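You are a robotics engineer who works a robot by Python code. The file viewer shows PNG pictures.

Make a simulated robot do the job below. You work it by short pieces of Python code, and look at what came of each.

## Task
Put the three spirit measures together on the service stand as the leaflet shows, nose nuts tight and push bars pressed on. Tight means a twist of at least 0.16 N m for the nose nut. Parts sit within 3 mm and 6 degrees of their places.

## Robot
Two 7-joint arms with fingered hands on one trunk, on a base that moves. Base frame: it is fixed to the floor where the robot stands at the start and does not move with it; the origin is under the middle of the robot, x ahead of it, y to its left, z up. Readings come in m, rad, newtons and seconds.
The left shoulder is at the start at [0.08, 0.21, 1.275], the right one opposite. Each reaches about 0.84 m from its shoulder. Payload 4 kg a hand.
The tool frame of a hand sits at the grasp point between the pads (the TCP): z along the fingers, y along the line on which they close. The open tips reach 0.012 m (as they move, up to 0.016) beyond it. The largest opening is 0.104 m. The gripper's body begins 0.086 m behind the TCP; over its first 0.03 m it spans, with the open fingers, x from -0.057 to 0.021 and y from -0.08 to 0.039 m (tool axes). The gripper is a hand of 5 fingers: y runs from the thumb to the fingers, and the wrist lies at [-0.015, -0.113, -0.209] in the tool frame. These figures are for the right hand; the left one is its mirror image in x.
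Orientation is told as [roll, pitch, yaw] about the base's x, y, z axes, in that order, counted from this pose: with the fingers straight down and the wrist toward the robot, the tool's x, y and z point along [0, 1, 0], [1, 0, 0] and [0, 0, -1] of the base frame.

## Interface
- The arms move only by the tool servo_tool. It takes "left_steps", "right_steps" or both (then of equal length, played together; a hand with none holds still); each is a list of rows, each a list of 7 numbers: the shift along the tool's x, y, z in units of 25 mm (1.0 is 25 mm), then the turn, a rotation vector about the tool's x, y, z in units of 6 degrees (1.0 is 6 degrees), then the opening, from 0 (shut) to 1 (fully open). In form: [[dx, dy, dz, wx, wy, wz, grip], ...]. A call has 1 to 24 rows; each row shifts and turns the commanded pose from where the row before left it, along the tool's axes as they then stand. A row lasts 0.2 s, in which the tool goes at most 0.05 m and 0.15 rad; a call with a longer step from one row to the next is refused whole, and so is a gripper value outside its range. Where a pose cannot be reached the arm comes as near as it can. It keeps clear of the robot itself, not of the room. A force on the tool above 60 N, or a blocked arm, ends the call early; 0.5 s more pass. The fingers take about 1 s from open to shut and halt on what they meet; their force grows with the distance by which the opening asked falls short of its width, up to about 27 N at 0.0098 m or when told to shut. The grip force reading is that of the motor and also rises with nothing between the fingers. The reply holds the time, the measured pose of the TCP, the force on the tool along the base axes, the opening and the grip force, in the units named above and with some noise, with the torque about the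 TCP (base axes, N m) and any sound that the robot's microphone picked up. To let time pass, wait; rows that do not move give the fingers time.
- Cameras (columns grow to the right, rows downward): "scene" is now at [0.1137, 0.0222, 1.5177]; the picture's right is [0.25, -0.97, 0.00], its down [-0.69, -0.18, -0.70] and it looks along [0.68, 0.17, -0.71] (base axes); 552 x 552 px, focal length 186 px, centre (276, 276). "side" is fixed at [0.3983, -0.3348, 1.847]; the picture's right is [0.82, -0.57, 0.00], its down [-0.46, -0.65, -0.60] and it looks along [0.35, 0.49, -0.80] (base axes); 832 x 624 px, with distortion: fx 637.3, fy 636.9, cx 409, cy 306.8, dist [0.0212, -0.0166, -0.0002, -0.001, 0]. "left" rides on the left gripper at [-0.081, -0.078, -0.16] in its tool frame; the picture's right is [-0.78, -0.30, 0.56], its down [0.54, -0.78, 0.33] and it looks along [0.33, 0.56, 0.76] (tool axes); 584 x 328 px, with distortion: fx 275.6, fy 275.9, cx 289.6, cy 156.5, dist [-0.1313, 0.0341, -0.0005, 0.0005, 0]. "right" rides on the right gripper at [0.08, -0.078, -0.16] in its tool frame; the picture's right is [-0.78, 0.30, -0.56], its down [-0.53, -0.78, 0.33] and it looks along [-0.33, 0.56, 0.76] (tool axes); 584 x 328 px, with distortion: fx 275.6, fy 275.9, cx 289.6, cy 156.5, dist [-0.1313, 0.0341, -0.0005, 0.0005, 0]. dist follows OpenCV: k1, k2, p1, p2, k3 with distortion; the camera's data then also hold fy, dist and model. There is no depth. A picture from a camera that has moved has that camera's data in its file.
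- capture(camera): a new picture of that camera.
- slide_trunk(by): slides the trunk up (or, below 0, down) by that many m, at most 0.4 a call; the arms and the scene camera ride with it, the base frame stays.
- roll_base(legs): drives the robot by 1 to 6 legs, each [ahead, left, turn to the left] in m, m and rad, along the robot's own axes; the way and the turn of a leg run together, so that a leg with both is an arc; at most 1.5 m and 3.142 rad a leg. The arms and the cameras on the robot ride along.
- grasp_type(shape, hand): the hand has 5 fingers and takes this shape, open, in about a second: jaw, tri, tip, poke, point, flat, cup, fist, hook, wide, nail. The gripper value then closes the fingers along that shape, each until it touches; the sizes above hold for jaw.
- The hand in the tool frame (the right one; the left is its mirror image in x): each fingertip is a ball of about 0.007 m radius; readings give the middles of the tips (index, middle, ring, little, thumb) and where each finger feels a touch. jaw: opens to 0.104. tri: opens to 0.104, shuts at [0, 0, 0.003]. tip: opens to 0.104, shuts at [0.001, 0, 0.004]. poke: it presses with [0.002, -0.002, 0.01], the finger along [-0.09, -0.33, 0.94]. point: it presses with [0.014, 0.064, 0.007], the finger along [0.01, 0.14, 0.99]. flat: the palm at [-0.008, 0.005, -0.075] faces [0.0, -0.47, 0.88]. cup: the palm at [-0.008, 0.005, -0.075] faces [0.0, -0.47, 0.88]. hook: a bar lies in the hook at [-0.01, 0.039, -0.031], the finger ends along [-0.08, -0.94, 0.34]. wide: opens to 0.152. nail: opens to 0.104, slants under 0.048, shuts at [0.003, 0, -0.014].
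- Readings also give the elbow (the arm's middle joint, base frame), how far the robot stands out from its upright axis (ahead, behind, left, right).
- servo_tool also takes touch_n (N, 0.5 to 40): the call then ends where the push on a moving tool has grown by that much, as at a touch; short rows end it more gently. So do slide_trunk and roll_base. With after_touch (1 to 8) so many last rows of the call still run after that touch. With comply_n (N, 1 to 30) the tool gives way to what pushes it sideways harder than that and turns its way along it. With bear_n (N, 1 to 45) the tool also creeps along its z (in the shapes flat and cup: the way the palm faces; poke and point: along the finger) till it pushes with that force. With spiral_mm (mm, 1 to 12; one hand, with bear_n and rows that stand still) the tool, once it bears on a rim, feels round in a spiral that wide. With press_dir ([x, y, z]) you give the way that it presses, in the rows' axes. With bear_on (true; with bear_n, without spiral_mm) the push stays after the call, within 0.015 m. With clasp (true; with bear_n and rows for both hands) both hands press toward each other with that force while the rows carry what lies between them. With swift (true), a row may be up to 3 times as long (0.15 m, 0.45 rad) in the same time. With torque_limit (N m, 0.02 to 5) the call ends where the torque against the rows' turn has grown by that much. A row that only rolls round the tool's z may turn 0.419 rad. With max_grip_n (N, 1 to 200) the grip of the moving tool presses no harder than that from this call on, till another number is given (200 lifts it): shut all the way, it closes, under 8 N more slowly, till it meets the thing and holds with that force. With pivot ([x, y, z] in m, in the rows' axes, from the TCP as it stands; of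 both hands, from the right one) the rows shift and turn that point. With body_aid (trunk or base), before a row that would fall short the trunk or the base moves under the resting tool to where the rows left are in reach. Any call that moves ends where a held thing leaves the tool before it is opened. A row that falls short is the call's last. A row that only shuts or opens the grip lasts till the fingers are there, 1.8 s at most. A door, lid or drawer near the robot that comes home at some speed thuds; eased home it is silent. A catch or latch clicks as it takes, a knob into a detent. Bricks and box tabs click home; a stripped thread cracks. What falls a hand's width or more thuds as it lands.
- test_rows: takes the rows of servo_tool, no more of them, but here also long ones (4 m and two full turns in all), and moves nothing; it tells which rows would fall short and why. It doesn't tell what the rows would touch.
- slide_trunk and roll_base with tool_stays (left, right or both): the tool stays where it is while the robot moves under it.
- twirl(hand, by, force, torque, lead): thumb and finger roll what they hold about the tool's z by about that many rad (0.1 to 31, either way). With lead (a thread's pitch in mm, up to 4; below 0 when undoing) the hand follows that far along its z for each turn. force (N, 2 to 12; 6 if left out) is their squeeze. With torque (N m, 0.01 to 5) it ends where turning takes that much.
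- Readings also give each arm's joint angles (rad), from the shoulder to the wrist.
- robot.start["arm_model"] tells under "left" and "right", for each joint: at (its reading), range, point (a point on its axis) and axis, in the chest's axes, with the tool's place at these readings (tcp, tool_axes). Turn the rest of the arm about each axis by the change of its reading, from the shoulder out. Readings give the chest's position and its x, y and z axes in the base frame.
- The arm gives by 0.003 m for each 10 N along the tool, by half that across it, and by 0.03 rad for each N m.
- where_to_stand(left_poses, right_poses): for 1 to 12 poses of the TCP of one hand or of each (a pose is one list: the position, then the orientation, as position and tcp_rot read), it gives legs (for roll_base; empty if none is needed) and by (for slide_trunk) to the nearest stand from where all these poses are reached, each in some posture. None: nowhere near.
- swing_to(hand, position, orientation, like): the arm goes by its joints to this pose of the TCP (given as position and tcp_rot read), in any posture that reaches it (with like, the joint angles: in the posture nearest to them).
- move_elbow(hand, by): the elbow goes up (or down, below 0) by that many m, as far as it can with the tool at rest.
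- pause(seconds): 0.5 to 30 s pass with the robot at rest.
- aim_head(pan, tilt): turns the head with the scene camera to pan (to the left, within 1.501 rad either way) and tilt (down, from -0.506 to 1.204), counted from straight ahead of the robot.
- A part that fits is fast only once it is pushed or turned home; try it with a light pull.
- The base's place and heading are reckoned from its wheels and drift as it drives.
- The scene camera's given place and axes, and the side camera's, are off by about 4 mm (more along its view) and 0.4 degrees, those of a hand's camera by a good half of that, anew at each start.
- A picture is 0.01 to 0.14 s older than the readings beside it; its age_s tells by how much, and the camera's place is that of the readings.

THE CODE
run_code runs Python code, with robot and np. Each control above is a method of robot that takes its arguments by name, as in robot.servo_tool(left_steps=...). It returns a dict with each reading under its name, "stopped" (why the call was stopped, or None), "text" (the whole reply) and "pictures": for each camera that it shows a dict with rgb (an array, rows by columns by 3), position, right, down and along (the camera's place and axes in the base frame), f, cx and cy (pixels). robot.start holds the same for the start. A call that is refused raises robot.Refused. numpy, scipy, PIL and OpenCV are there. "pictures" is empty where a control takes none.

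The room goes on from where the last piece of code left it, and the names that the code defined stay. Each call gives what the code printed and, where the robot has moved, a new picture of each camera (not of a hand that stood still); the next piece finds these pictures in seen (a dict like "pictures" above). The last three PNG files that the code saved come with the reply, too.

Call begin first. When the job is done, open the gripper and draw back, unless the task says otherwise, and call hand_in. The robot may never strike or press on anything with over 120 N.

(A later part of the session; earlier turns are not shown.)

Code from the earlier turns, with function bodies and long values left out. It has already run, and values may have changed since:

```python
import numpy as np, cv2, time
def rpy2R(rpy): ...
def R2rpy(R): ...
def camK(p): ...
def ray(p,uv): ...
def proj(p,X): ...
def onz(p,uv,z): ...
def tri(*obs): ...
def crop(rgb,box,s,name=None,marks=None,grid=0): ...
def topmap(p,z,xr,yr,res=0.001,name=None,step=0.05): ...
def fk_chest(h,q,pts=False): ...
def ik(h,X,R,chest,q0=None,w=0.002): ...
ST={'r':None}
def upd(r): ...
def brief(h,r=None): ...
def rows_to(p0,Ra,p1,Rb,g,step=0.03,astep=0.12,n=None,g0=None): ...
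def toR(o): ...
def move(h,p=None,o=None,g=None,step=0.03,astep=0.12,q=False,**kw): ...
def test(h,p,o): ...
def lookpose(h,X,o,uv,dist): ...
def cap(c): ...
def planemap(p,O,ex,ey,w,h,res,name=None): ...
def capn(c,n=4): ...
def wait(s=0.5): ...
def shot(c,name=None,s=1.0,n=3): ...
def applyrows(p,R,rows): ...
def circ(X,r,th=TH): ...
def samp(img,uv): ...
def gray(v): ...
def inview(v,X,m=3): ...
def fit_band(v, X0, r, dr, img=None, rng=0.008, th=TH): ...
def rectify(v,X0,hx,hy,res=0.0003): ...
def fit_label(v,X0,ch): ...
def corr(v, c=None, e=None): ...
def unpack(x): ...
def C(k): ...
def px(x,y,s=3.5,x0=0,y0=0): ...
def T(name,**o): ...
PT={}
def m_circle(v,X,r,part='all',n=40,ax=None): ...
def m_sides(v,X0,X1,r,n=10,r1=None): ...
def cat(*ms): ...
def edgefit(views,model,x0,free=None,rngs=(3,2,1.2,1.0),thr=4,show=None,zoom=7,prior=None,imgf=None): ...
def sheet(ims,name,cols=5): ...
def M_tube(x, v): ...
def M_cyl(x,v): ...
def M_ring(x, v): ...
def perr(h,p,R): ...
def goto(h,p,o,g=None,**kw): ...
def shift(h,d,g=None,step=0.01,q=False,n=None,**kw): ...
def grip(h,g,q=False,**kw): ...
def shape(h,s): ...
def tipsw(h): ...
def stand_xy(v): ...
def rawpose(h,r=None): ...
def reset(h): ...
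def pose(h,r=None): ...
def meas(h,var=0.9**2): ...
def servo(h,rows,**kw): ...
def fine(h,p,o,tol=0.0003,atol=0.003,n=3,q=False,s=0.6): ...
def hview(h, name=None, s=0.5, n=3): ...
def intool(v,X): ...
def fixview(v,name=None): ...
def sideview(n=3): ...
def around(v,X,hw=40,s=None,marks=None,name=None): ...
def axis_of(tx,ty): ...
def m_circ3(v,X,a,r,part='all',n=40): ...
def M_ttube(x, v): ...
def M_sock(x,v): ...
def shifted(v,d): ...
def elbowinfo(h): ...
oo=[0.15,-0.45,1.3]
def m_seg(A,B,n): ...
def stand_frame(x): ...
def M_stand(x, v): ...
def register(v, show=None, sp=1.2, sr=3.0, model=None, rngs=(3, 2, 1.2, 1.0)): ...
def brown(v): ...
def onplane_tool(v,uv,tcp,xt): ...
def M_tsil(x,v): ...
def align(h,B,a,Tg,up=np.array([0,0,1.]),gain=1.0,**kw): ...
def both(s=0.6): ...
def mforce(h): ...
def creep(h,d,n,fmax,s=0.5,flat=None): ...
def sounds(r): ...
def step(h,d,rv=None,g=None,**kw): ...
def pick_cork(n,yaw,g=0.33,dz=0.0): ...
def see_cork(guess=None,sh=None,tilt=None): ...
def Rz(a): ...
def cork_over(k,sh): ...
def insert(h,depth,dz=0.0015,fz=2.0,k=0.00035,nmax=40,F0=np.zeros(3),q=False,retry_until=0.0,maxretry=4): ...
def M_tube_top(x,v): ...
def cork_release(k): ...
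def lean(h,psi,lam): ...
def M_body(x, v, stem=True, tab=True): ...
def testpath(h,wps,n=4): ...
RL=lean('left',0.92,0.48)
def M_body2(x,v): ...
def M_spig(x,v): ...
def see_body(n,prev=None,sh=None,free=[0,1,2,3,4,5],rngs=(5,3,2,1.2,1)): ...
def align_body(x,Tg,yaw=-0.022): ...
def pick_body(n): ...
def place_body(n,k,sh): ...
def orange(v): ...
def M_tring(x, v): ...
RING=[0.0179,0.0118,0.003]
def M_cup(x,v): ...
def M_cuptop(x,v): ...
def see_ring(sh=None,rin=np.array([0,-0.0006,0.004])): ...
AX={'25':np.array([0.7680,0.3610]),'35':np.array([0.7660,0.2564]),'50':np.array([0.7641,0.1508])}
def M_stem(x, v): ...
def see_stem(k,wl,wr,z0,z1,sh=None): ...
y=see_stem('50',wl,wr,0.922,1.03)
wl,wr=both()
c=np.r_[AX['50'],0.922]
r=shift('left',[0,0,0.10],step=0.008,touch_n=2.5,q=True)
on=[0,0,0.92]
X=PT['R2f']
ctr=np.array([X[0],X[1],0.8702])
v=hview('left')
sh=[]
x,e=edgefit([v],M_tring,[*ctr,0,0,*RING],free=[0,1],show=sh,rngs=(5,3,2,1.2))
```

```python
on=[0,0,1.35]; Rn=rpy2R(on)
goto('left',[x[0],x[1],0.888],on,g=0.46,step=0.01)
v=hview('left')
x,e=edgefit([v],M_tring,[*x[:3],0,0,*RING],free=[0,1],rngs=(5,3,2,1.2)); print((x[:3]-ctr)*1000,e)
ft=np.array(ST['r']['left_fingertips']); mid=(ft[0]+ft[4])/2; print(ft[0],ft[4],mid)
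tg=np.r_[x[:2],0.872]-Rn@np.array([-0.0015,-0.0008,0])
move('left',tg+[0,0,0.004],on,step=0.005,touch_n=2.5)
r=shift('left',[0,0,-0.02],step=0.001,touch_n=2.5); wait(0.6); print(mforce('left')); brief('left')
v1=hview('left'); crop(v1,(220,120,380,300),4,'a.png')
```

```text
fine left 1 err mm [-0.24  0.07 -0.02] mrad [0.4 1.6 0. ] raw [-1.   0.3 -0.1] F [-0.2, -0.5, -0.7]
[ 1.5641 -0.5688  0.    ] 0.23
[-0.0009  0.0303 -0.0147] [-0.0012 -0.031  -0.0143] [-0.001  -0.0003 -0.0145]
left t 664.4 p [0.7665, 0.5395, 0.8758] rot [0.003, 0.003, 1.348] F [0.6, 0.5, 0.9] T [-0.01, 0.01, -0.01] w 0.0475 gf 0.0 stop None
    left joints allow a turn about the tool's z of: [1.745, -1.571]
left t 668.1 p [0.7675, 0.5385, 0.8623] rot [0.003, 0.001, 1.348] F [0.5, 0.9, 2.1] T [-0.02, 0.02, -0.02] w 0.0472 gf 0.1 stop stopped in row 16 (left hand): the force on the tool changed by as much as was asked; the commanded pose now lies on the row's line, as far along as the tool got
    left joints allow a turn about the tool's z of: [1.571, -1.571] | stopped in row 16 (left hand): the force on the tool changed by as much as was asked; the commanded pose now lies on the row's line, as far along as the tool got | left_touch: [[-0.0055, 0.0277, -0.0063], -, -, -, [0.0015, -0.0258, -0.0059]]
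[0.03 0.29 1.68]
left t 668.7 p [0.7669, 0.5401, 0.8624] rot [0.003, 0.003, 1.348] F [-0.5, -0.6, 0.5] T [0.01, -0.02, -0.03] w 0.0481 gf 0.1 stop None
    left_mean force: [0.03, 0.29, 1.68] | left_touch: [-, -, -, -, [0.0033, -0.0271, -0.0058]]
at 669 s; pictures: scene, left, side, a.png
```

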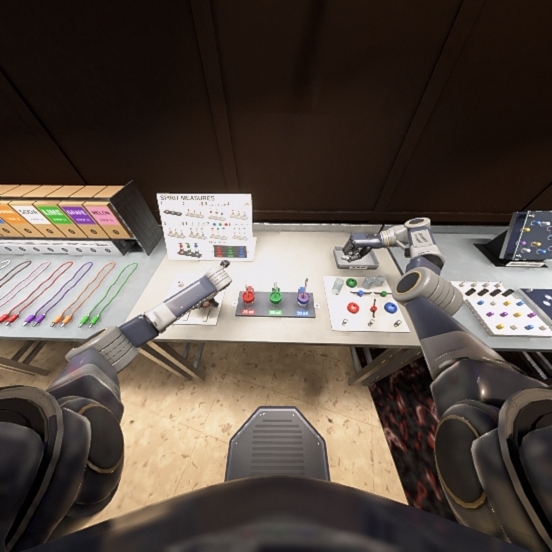

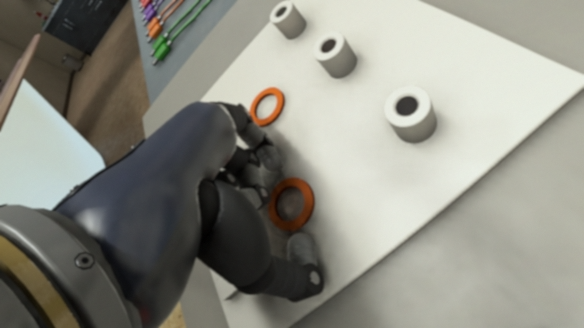

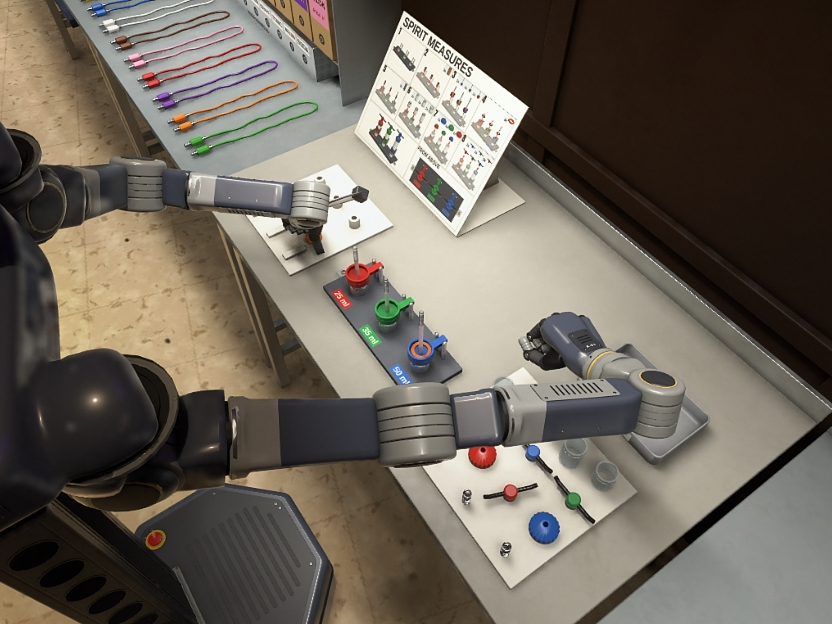

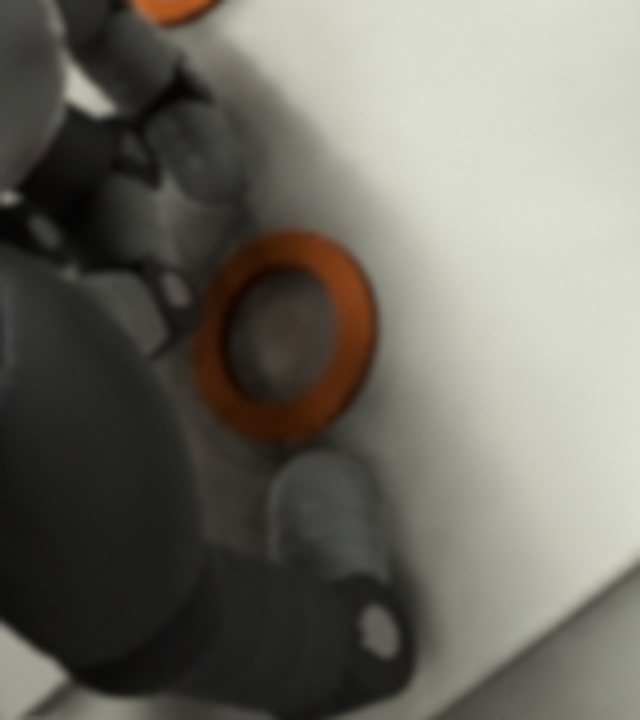

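```python
r=servo('left',[[0,0,0,0,0,0,0.46]],bear_n=3); brief('left')
r=servo('left',[[0,0,0,0,0,0,0.0]],bear_n=3,max_grip_n=5); brief('left'); print((np.array(r['left_fingertips'])*1000).round(1)[[0,4]])
v2=hview('left',s=0)
r=servo('left',[[0,0,-0.32,0,0,0,0.0]]*4); brief('left')
v3=hview('left'); sh=[]
p,R=pose('left'); c=p+R@[-0.0015,-0.0008,-0.008]
x,e=edgefit([v3],M_tring,[*c,0,0,*RING],free=[0,1,3,4],show=sh,rngs=(4,3,2,1.2)); print('ring in tool',intool(v3,x[:3])*1000,np.degrees(x[3:5]*10),e)
sheet(sh+[crop(v,(230,140,350,290),3) for v in(v2,v3)]+[crop(sideview(),(270,180,350,260),5)],'a.png')
```

```text
left t 669.7 p [0.7671, 0.54, 0.8622] rot [0.003, 0.003, 1.348] F [0.2, 0.5, 2.8] T [-0.05, 0.02, -0.02] w 0.0481 gf 0.0 stop None
    left joints allow a turn about the tool's z of: [1.571, -1.571] | left_touch: [[-0.0041, 0.028, -0.0063], -, -, -, [0.0027, -0.0266, -0.0062]]
left t 670.4 p [0.7663, 0.5386, 0.8607] rot [0.003, 0.001, 1.348] F [0.3, 0.6, 0.3] T [-0.01, -0.01, -0.02] w 0.0374 gf 0.1 stop None
    left joints allow a turn about the tool's z of: [1.571, -1.571] | left_touch: [[-0.005, 0.0196, -0.0068], -, -, -, -]
[[ -1.7  23.4 -14.1]
 [ -2.2 -24.9 -15.1]]
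left t 671.7 p [0.7664, 0.5387, 0.8934] rot [0.003, 0.003, 1.348] F [0.3, -0.1, 0.1] T [-0.01, 0.02, -0.01] w 0.0129 gf 0.2 stop None
    left joints allow a turn about the tool's z of: [1.745, -1.396]
ring in tool [-1.7389  0.024  -8.0021] [-10.681   -1.8502] 0.39
at 672 s; pictures: scene, left, side, a.png
```

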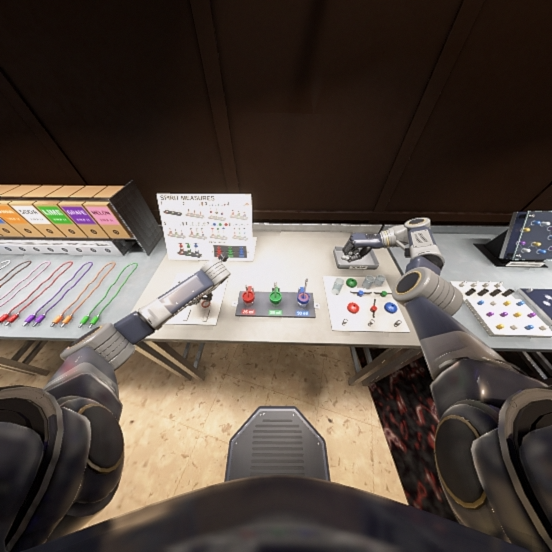

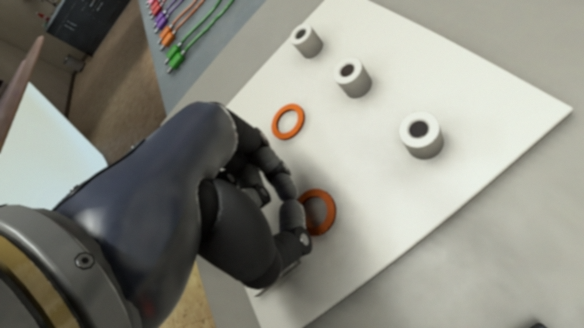

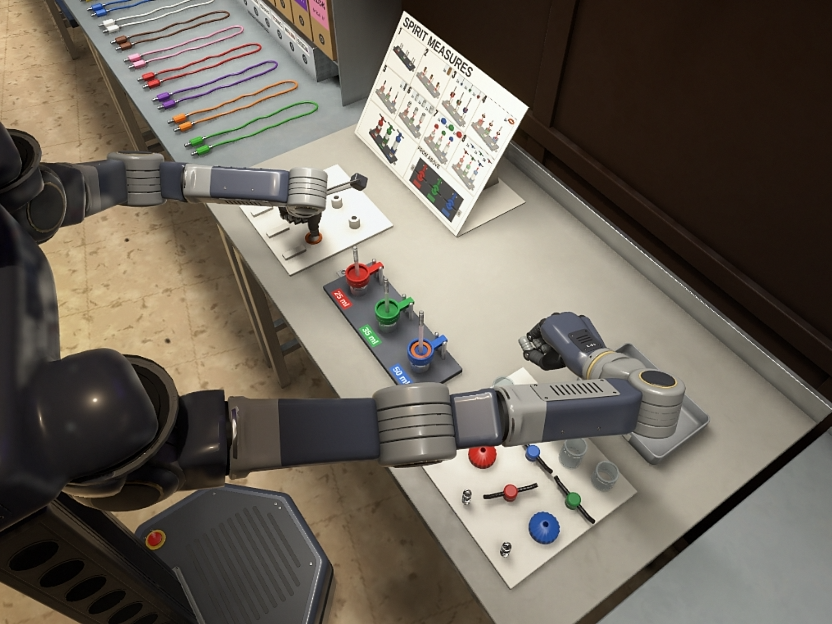

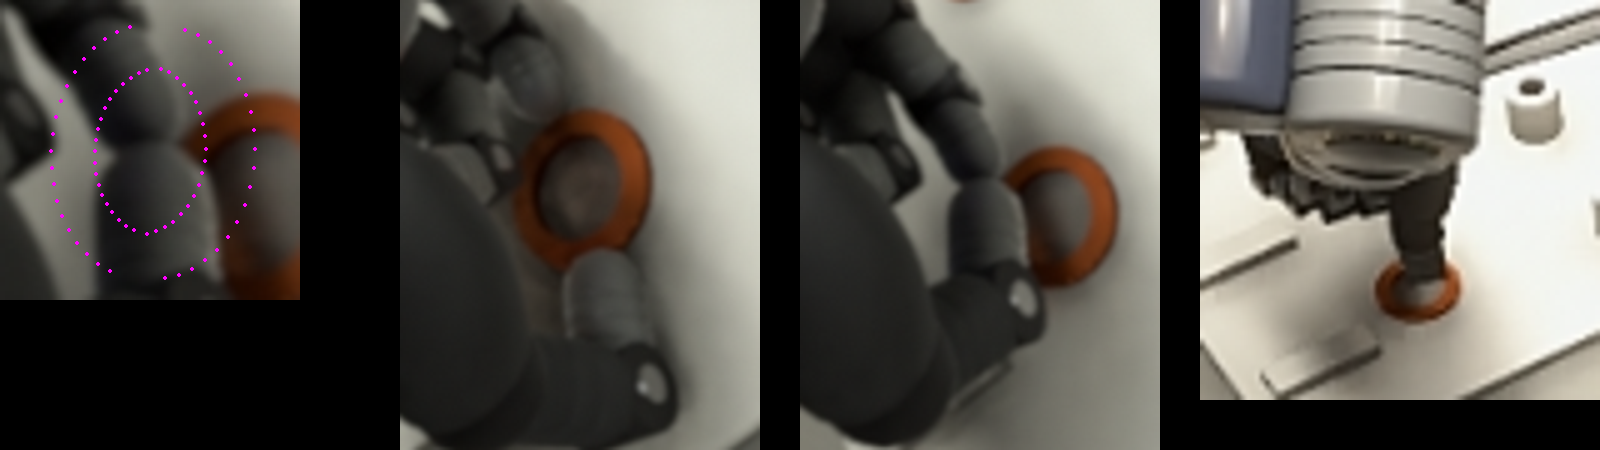

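```python
lib=r'''
def nail_pick(X,on):
    Rn=rpy2R(on); grip('left',0.46,q=True)
    goto('left',[X[0],X[1],0.888],on,step=0.015)
    v=hview('left'); sh=[]
    x,e=edgefit([v],M_tring,[X[0],X[1],0.8702,0,0,*RING],free=[0,1],rngs=(5,3,2,1.2),show=sh); print('ring',x[:2],e); assert e<0.4
    tg=np.r_[x[:2],0.867]-Rn@np.array([-0.0015,-0.0008,0])
    move('left',tg,on,step=0.005,touch_n=2.5,q=True)
    r=shift('left',[0,0,-0.01],step=0.001,touch_n=2.5,q=True); print(rawpose('left')[0],r['stopped'])
    r=servo('left',[[0,0,0,0,0,0,0.46]]*2,bear_n=3)
    r=servo('left',[[0,0,0,0,0,0,0.0]]*10,bear_n=3,max_grip_n=5); brief('left'); print((np.array(r['left_fingertips'])*1000).round(1)[[0,4]])
    return sh
'''
open('lib0.py','a').write(lib); exec(lib)
sh=nail_pick([0.767,0.538],on)
v2=hview('left',s=0)
if ST['r']['left_gripper_force']>3 and ST['r']['left_grip_width']>0.02:
    r=servo('left',[[0,0,-0.32,0,0,0,0.0]]*4); brief('left')
v3=hview('left')
sheet(sh+[crop(v,(230,140,350,290),3) for v in(v2,v3)]+[crop(sideview(),(270,180,350,260),5)],'a.png')
```

```text
fine left 1 err mm [0.06 0.11 0.02] mrad [0.5 0.5 0.4] raw [0.3 0.6 0.1] F [-1.0, 0.7, -0.5]
ring [0.7672 0.5361] 0.24
[0.765  0.5375 0.8625] stopped in row 8 (left hand): the force on the tool changed by as much as was asked; the commanded pose now lies on the row's line, as far along as the tool got
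left t 682.6 p [0.7647, 0.5372, 0.862] rot [-0.005, 0.0, 1.346] F [0.5, -1.3, 3.5] T [0.01, -0.03, 0.02] w 0.0299 gf 4.7 stop None
    left joints allow a turn about the tool's z of: [1.571, -1.571] | left_mean force: [-0.49, -0.92, 3.27] | left_touch: [[-0.0026, 0.017, -0.01], -, -, -, [0.0008, -0.0187, -0.0078]]
[[ -1.6  21.7 -13.6]
 [ -2.6 -23.9 -15. ]]
left t 683.8 p [0.7659, 0.5379, 0.8926] rot [-0.005, 0.002, 1.348] F [-1.0, -0.1, 0.0] T [0.04, 0.02, -0.04] w 0.0299 gf 3.2 stop None
    left joints allow a turn about the tool's z of: [1.745, -1.396] | left_touch: [[-0.0013, 0.0174, -0.0073], -, -, -, [0.0003, -0.0187, -0.0076]]
at 684 s; pictures: scene, left, side, a.png
```

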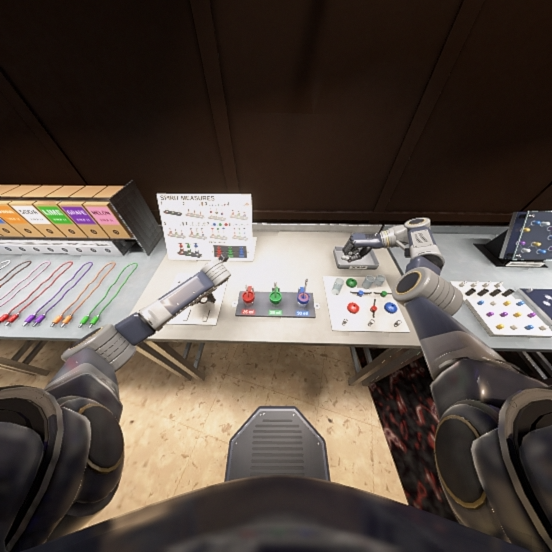

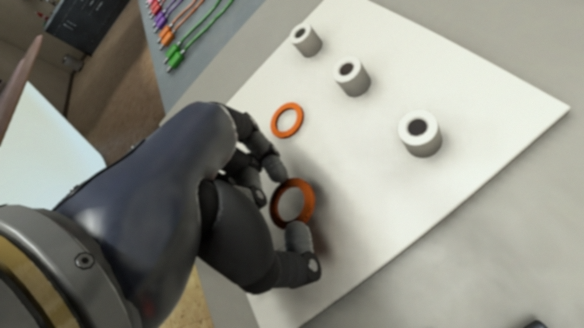

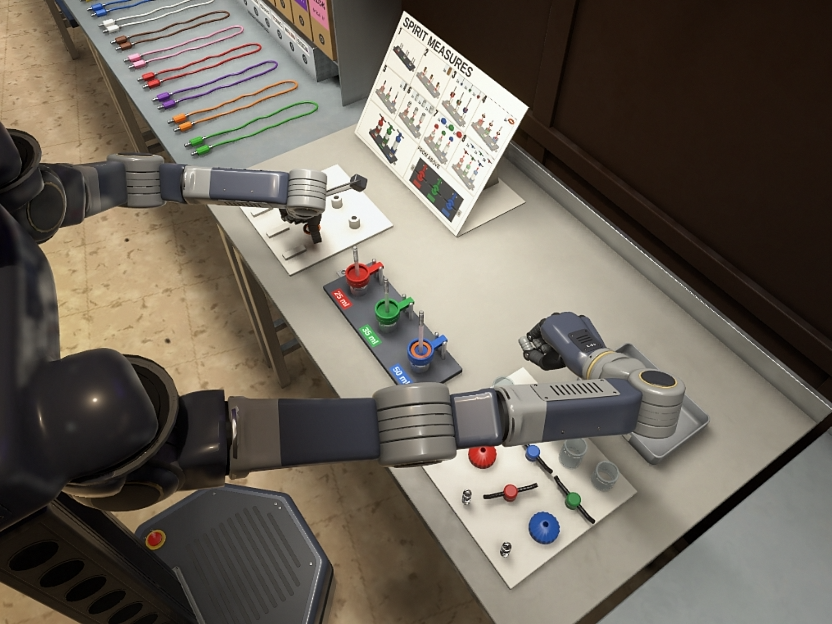

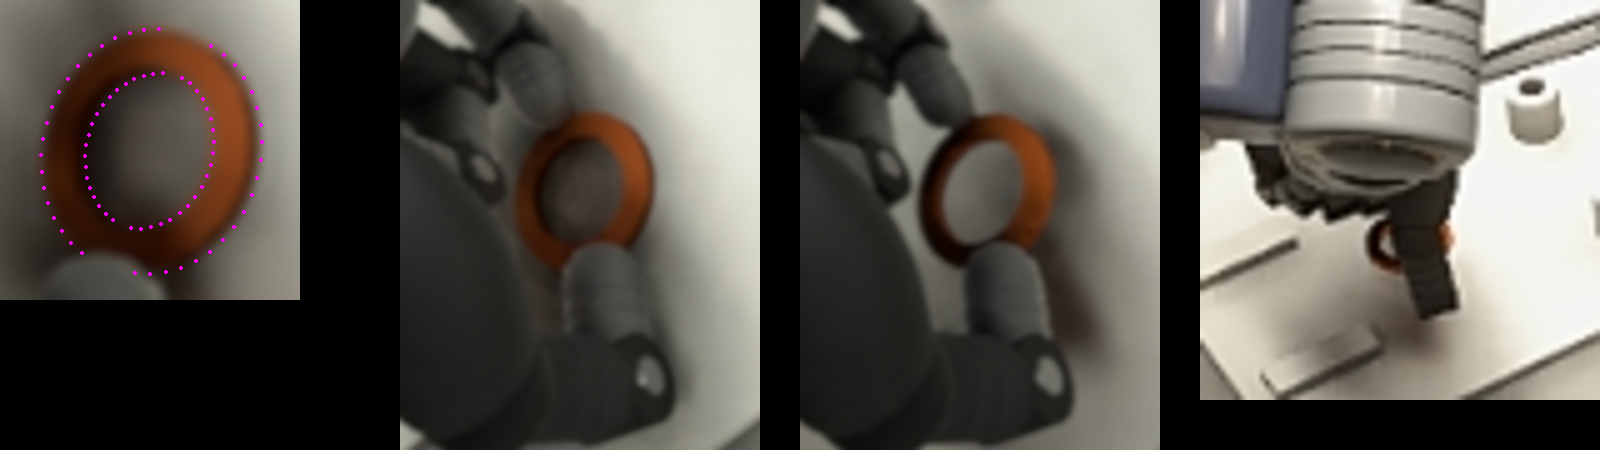

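```python
for nm,cs in(('L3',[(555,897),(708,842),(722,885),(573,945)]),('L2',[(481,655),(637,620),(644,658),(496,700)])):
    Q=np.array([onz(C('r3'),px(*c),0.8765) for c in cs]); print(nm,Q.mean(0),np.ptp(Q,axis=0))
lib=r'''
LEDGE=np.array([0.7135,0.5972])
def ring_to_ledge(on):
    Rn=rpy2R(on); tg=np.r_[LEDGE+[0.001,-0.0005],0.8705]-Rn@np.array([-0.0015,-0.0008,0])
    move('left',tg+[0,0,0.025],on,step=0.012,q=True); fine('left',tg+[0,0,0.006],on)
    v=hview('left')
    for i in range(9):
        step('left',[0,0,-0.001]); wait(0.5); F=mforce('left')
        if F[2]>0.6: break
    print(i,rawpose('left')[0],F)
    r=servo('left',[[0,0,0,0,0,0,0.44]]); print(sounds(r))
    shift('left',[0,0,0.07],step=0.008,q=True)
    v2=hview('left')
    return [crop(w,(230,140,380,290),3) for w in (v,v2)]
def ring_from_ledge():
    shape('left','tip'); grip('left',0.47,q=True)
    ctr=np.r_[LEDGE,0.8782]; tg=ctr-RL@np.array([0,0,0.0036])
    move('left',tg+[0,0,0.07],RL,q=True); goto('left',tg+[0,0,0.03],RL,step=0.015)
    v=hview('left'); sh=[]
    x,e=edgefit([v],M_tring,[*ctr,0,0,*RING],free=[0,1],imgf=orange,rngs=(6,4,2))
    x,e=edgefit([v],M_tring,x,free=[0,1],show=sh,rngs=(3,2,1.2)); print((x[:3]-ctr)*1000,e); assert e<0.5
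    tg2=x[:3]-RL@np.array([0,-0.0003,0.0038])
    r=move('left',tg2,RL,step=0.004,touch_n=3,q=True); print(r['stopped']); wait(0.5); print(mforce('left'))
    v1=hview('left')
    x,e=edgefit([v1],M_tring,x,free=[0,1],show=sh,rngs=(3,2,1.2)); t=intool(v1,x[:3]); print('ring in tool',t*1000,e)
    d=pose('left')[1]@(t-[0,-0.0003,0.0038])
    if np.linalg.norm(d)>0.0008: shift('left',d,q=True)
    grip('left',0.0,max_grip_n=4)
    assert ST['r']['left_gripper_force']>3 and ST['r']['left_grip_width']>0.025
    shift('left',[0,0,0.02],step=0.004,q=True)
    v3=hview('left'); p,R=pose('left'); c=p+R@[0,0,0.004]
    x,e=edgefit([v3],M_tring,[*c,0,0,*RING],free=[0,1,3,4],show=sh,rngs=(3,2,1.2)); print('ring in tool',intool(v3,x[:3])*1000,np.degrees(x[3:5]*10),e)
    return sh
'''
open('lib0.py','a').write(lib); exec(lib)
sh=ring_to_ledge(on); sheet(sh,'a.png')
```

```text
L3 [0.7109 0.5224 0.8765] [0.0472 0.0156 0.    ]
L2 [0.7126 0.5975 0.8765] [0.0483 0.0148 0.    ]
fine left 1 err mm [-0.11 -0.2   0.18] mrad [-0.7 -1.  -0.7] raw [-0.5 -0.9  0.8] F [1.3, 0.2, 0.1]
4 [0.7132 0.5976 0.8703] [-0.04  0.04  0.75]
[]
at 697 s; pictures: scene, left, side, a.png
```

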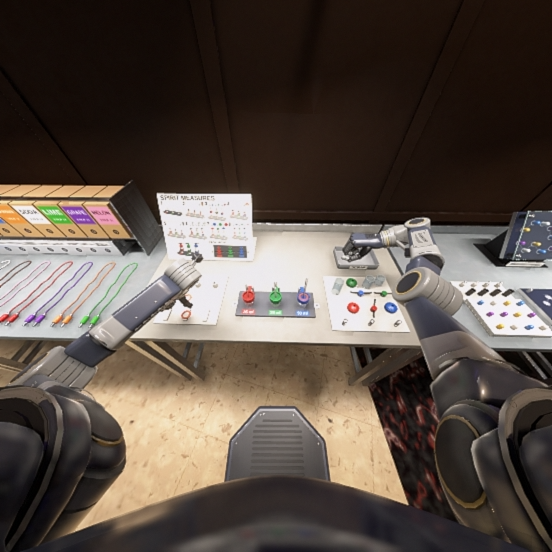

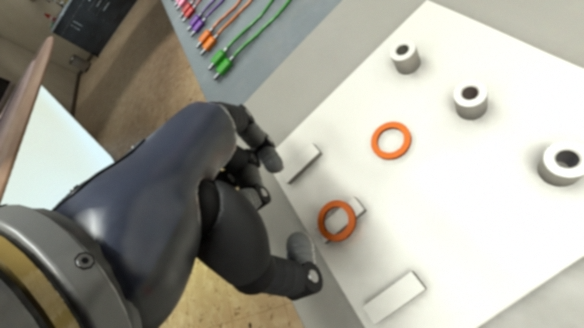

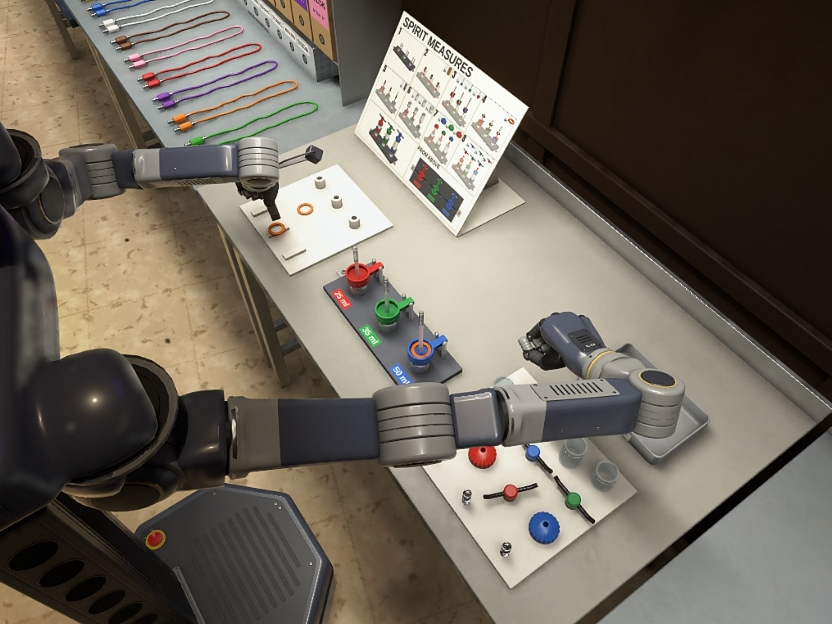

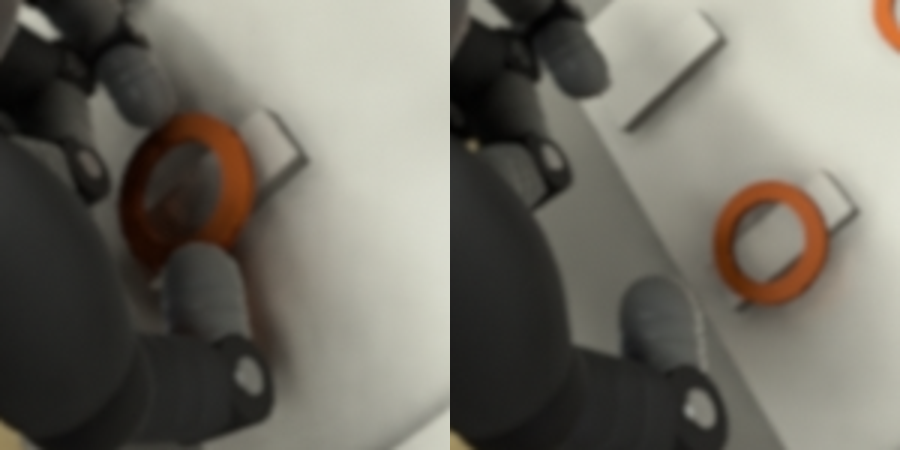

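```python
lib=r'''
def ring_over(k,top,sh):
    rin=np.array([0,-0.0006,0.004])
    move('left',[0.74,0.54,1.05],RL,q=True,step=0.02)
    tg=np.r_[AX[k],1.045]-RL@rin
    move('left',tg,RL,step=0.02,q=True); fine('left',np.r_[tg[:2],top+0.02],RL)
    wl,wr=both(); sh.append(around(wl,pose('left')[0],45,s=3.33,marks=proj(wl,[np.r_[AX[k],top]])))
    p,R=wl['tcp']; print('ring vs axis',((p+R@rin)[:2]-AX[k])*1000)
    r=move('left',np.r_[tg[:2],0.9435],RL,step=0.006,touch_n=3,q=True); assert not r['stopped'],r['stopped']
    for i in range(4):
        x,wl,wr=see_ring(sh if i==0 else None); y=see_stem(k,wl,wr,0.922,top-0.003); d=y[:2]-x[:2]; print('off',d*1000)
        if i and np.linalg.norm(d)<0.0006: break
        shift('left',np.r_[d*(1 if i==0 else 0.7),(0.9395-pose('left')[0][2]) if i==0 else 0],q=True)
    print(mforce('left'))
    x,wl,wr=see_ring(sh)
def ring_drop(k):
    r=servo('left',[[0,0,0,0,0,0,0.40]]); print(sounds(r)); wait(0.5)
    r=shift('left',[0,0,0.035],step=0.006,touch_n=3,q=True)
    wl,wr=both()
    x,e=edgefit([wl,wr],M_tring,[*AX[k],0.9195,0,0,*RING],free=[0,1,2,3,4],rngs=(3,2,1.2,1)); print(x,e)
    c=np.r_[AX[k],0.922]
    sheet([around(wl,c,35),around(wr,c,30),around(sideview(),c,20)],'b.png')
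'''
open('lib0.py','a').write(lib); exec(lib)
sh=ring_from_ledge()
move('right',[0.895,0.10,1.015],oo,q=True); elbowinfo('right')
ring_over('35',1.011,sh); sheet(sh,'a.png',cols=4)
```

```text
fine left 1 err mm [-0.13  0.05  0.02] mrad [-0.1 -0.2 -0.2] raw [-0.5  0.2  0.1] F [-0.7, -0.8, 1.0]
[-0.6944 -1.0533  0.    ] 0.4
None
[-0.21  0.12  0.22]
ring in tool [-0.0888 -0.9724  3.7712] 0.21
left t 708.5 p [0.7113, 0.5984, 0.8813] rot [-0.478, 0.0, 0.922] F [-0.2, -0.1, -0.1] T [-0.02, 0.0, 0.01] w 0.0315 gf 3.6 stop None
    left joints allow a turn about the tool's z of: [5.934, -2.269] | left_mean force: [0.02, 0.04, 0.38] | left_touch: [[-0.0009, 0.0154, 0.0042], -, -, -, [0.0001, -0.0188, 0.0024]]
   tips [[-0.5, 22.6, 4.6], [8.8, -4.1, -52.2], [24.3, -7.1, -60.2], [36.0, -8.1, -64.7], [-0.1, -24.8, 2.6]]
ring in tool [ 0.1217 -1.7622  3.9367] [0.576  0.2429] 0.32
right elbow [0.5966, -0.0034, 1.1537] q [0.178, 1.211, 0.407, 0.311, 0.71, -1.679, -1.562]
fine left 2 err mm [-0.03  0.03  0.11] mrad [0.6 0.3 1.1] raw [-0.1  0.1  0.4] F [-0.4, -0.3, 0.6]
ring vs axis [-0.4825  0.3904]
ring [0.7636 0.2563 0.9399] tilt [0.9 0.8] 0.57 in tool [-0.5 -1.5  3.8] reg (array([-2.1,  0.8, -0.5,  0.7, -0.9,  5.1]), 0.25) (array([-0.6, -1.3, -1.1,  1.3,  4.7,  2.1]), 0.41)
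stem [0.7656 0.2567] [1.3 0.1] 0.52
off [2.0611 0.4249]
ring [0.7654 0.2559 0.9381] tilt [-1.3 -7.1] 0.4 in tool [-1.3 -1.8  2.2] reg (array([-1.8,  0.5,  0. , -0.1, -0.4,  3.9]), 0.21) (array([-1.2,  2. , -0.8, -0.9, -0.4,  3.4]), 0.42)
stem [0.7657 0.2566] [ 0.7 -0.3] 0.44
off [0.3227 0.7126]
ring [0.7669 0.257  0.937 ] tilt [-1.8 -7.7] 0.42 in tool [-0.4 -1.2  3.9] reg (array([-0.7,  1. ,  0.6,  0.5,  0.6,  3.1]), 0.2) (array([-1.2, -1.5, -0.9,  3.6,  1. ,  1.9]), 0.34)
stem [0.7656 0.257 ] [ 0.9 -1.4] 0.5
off [-1.3179  0.0052]
ring [0.7654 0.2563 0.9381] tilt [-0.9 -6.9] 0.41 in tool [-1.3 -1.8  2.2] reg (array([-1. ,  0.8,  0. ,  0.7, -0.8,  5.2]), 0.19) (array([-1.2,  2. , -0.7, -0.6, -0.3,  3.4]), 0.43)
stem [0.7656 0.2567] [ 1.  -0.3] 0.48
off [0.1774 0.4032]
[-0.06 -0.06  0.13]
ring [0.7657 0.2565 0.937 ] tilt [-1.1 -8.1] 0.39 in tool [-0.8 -1.5  3.1] reg (array([-0.9,  0.7, -0. ,  0.4, -0.4,  5.8]), 0.22) (array([-1.1, -1.4, -0.8,  3.9,  1.1,  2.7]), 0.38)
at 729 s; pictures: scene, right, left, side, a.png
```

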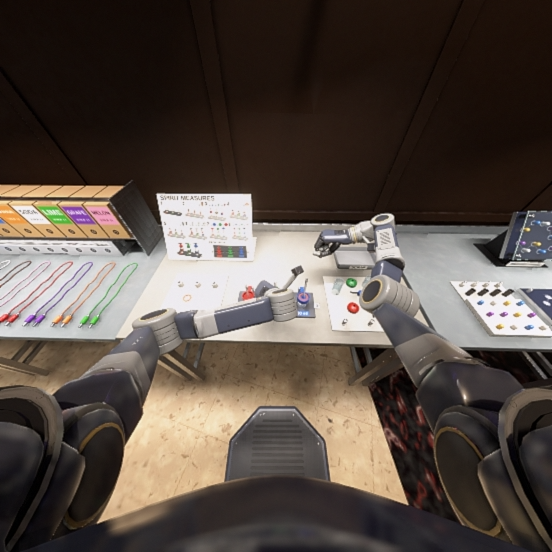

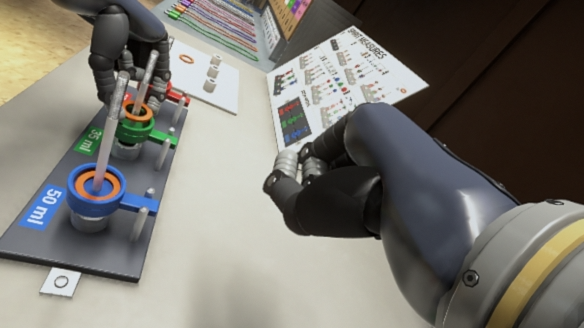

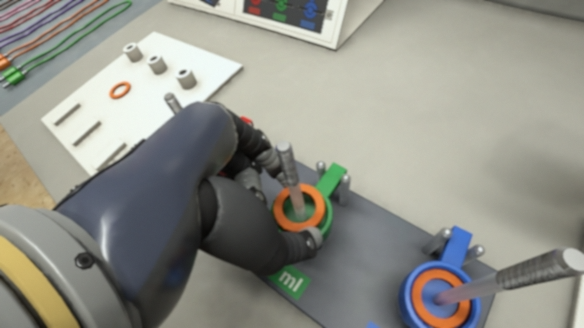

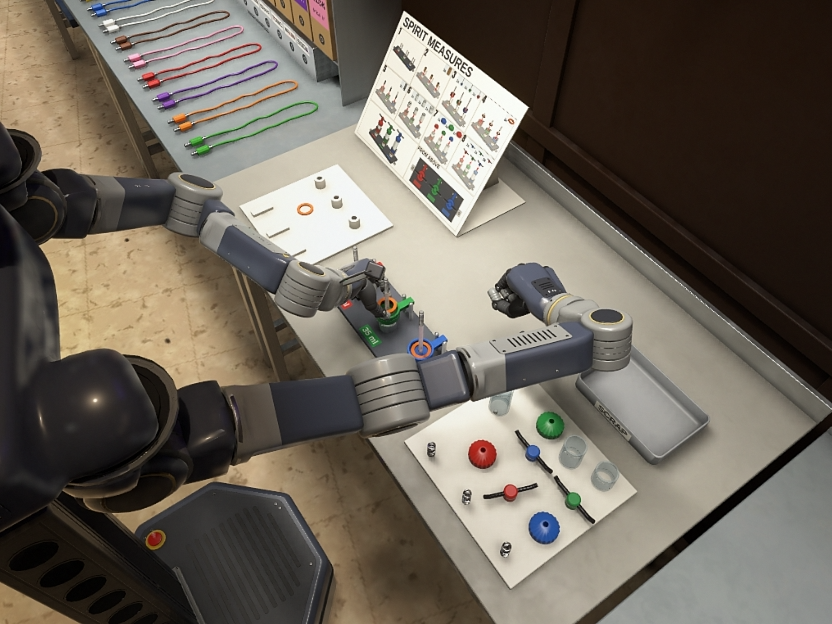

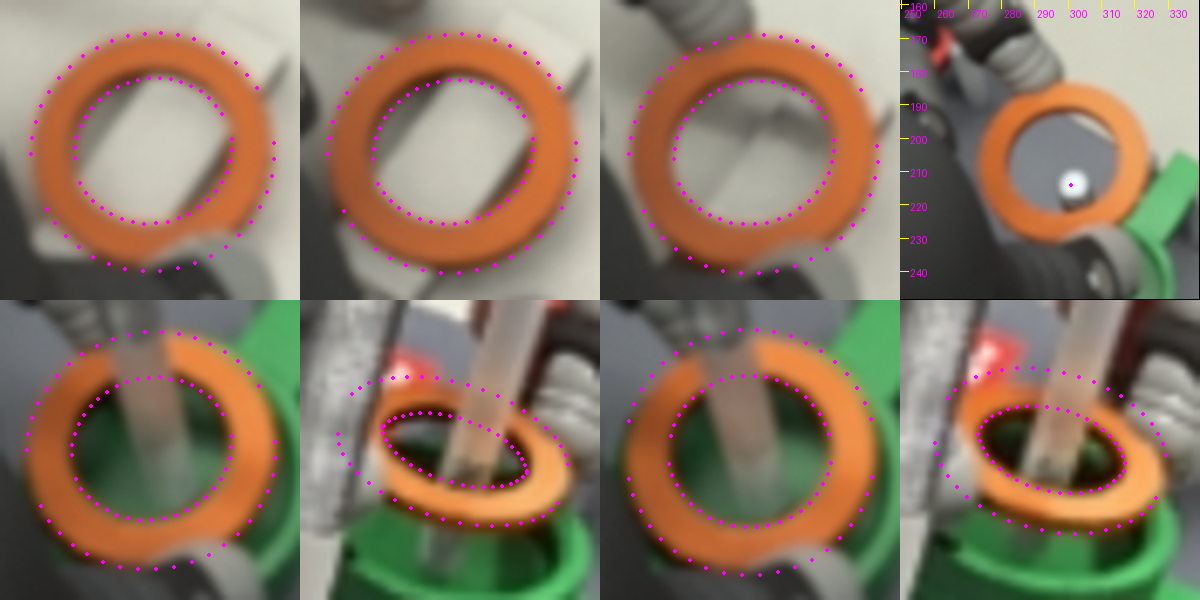

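```python
step('left',[0,0,-0.0012]); wait(0.6); print(mforce('left'),rawpose('left')[0])
ring_drop('35')
```

```text
[-0.04 -0.23  0.01] [0.7674 0.2583 0.9366]
[]
[0.7664 0.257  0.9203 0.0002 0.0097 0.0179 0.0118 0.003 ] 0.48
at 735 s; pictures: scene, left, side, b.png
```

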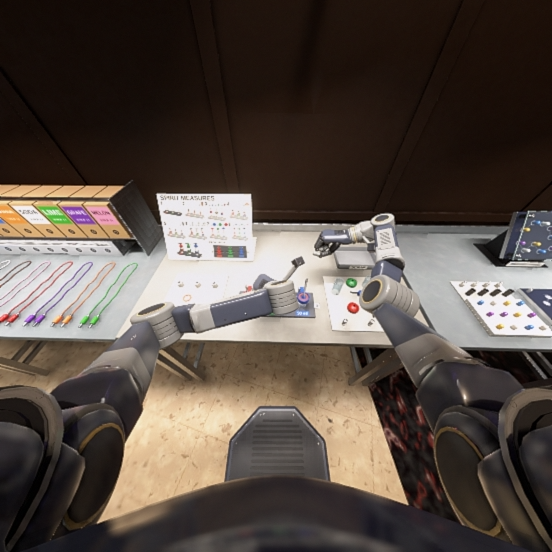

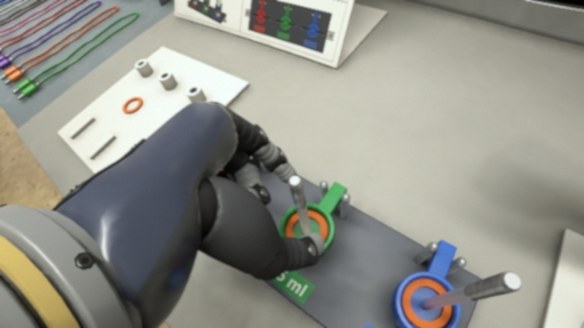

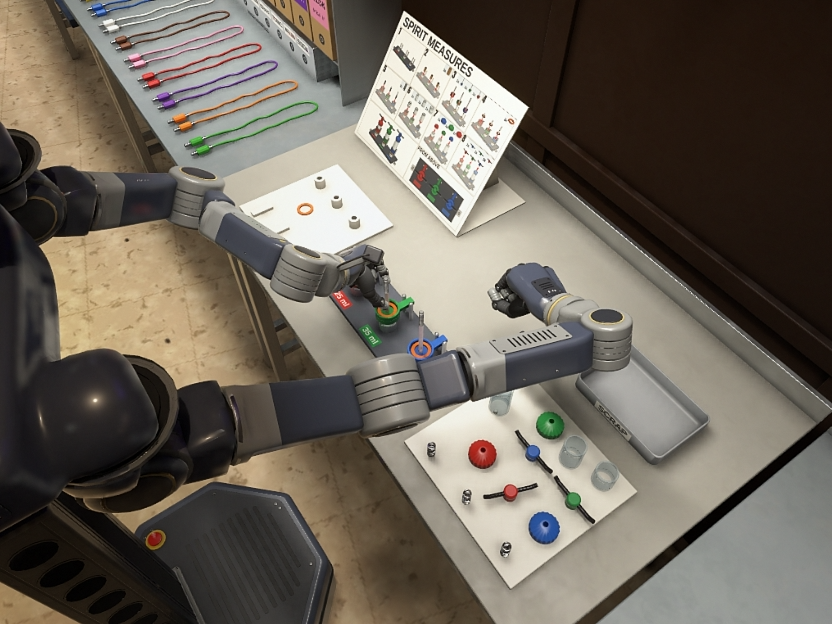

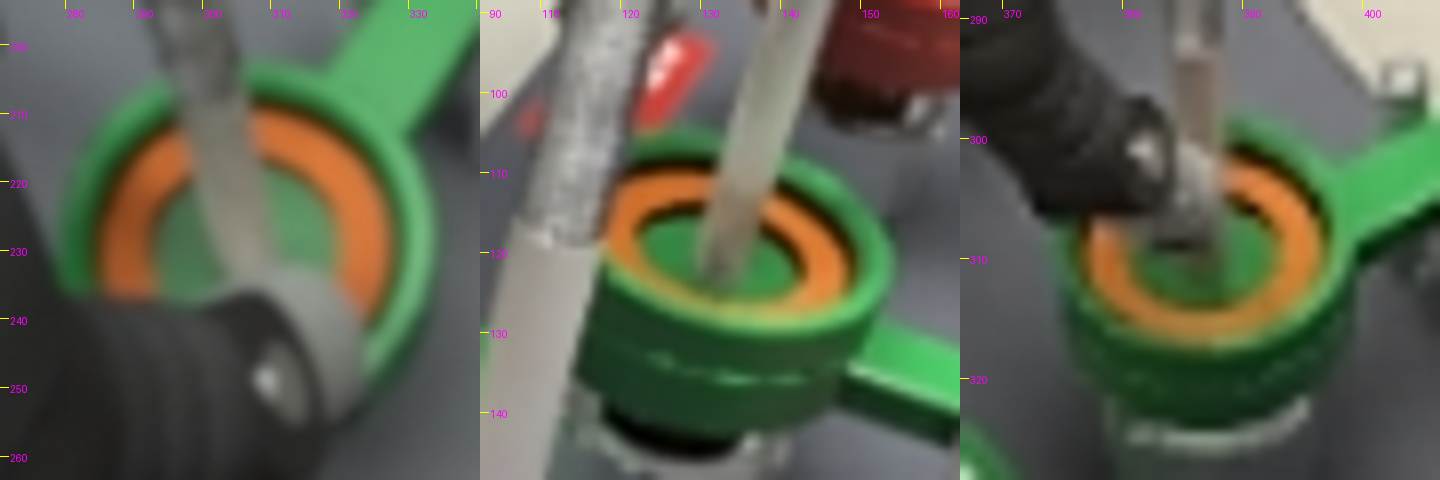

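```python
r=shift('left',[0,0,0.085],step=0.008,touch_n=3,q=True); assert not r['stopped']
move('left',[0.73,0.45,1.06],lean('left',0.9,0.2),q=True)
move('left',[0.793,0.622,0.98],on,q=True)
shape('left','nail')
sh=nail_pick([0.794,0.621],on)
assert ST['r']['left_gripper_force']>3 and ST['r']['left_grip_width']>0.02
r=servo('left',[[0,0,-0.32,0,0,0,0.0]]*4); brief('left')
assert ST['r']['left_gripper_force']>2 and ST['r']['left_grip_width']>0.02
sh.append(crop(hview('left'),(230,140,380,290),3))
sh+=ring_to_ledge(on); sheet(sh,'a.png')
```

```text
fine left 2 err mm [ 0.28 -0.04  0.02] mrad [ 1.   0.6 -0.2] raw [ 1.4 -0.2  0.1] F [-0.2, -0.1, 0.0]
ring [0.7948 0.6207] 0.22
[0.7931 0.6224 0.8612] stopped in row 8 (left hand): the force on the tool changed by as much as was asked; the commanded pose now lies on the row's line, as far along as the tool got
left t 755.9 p [0.7929, 0.6215, 0.8616] rot [-0.004, 0.004, 1.351] F [-1.9, -0.2, 3.0] T [0.01, -0.01, -0.01] w 0.0304 gf 5.1 stop None
    left joints allow a turn about the tool's z of: [1.396, -1.222] | left_mean force: [-0.75, 0.14, 3.02] | left_touch: [[-0.0021, 0.0172, -0.0112], -, -, -, [0.0, -0.0181, -0.0085]]
[[ -2.5  22.1 -14.2]
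 [ -1.5 -23.8 -15.1]]
left t 757.0 p [0.7916, 0.6232, 0.8944] rot [-0.006, 0.004, 1.351] F [-0.4, 0.1, 0.3] T [0.01, 0.02, -0.01] w 0.0298 gf 4.8 stop None
    left joints allow a turn about the tool's z of: [1.396, -1.396] | left_touch: [[-0.002, 0.0173, -0.0091], -, -, -, [0.0002, -0.018, -0.0083]]
fine left 1 err mm [0.07 0.11 0.13] mrad [-1.2 -0.4  0.2] raw [0.3 0.5 0.6] F [0.1, 0.2, -0.3]
5 [0.7122 0.5986 0.8698] [ 0.19 -0.35  2.68]
[]
at 771 s; pictures: scene, left, side, a.png
```

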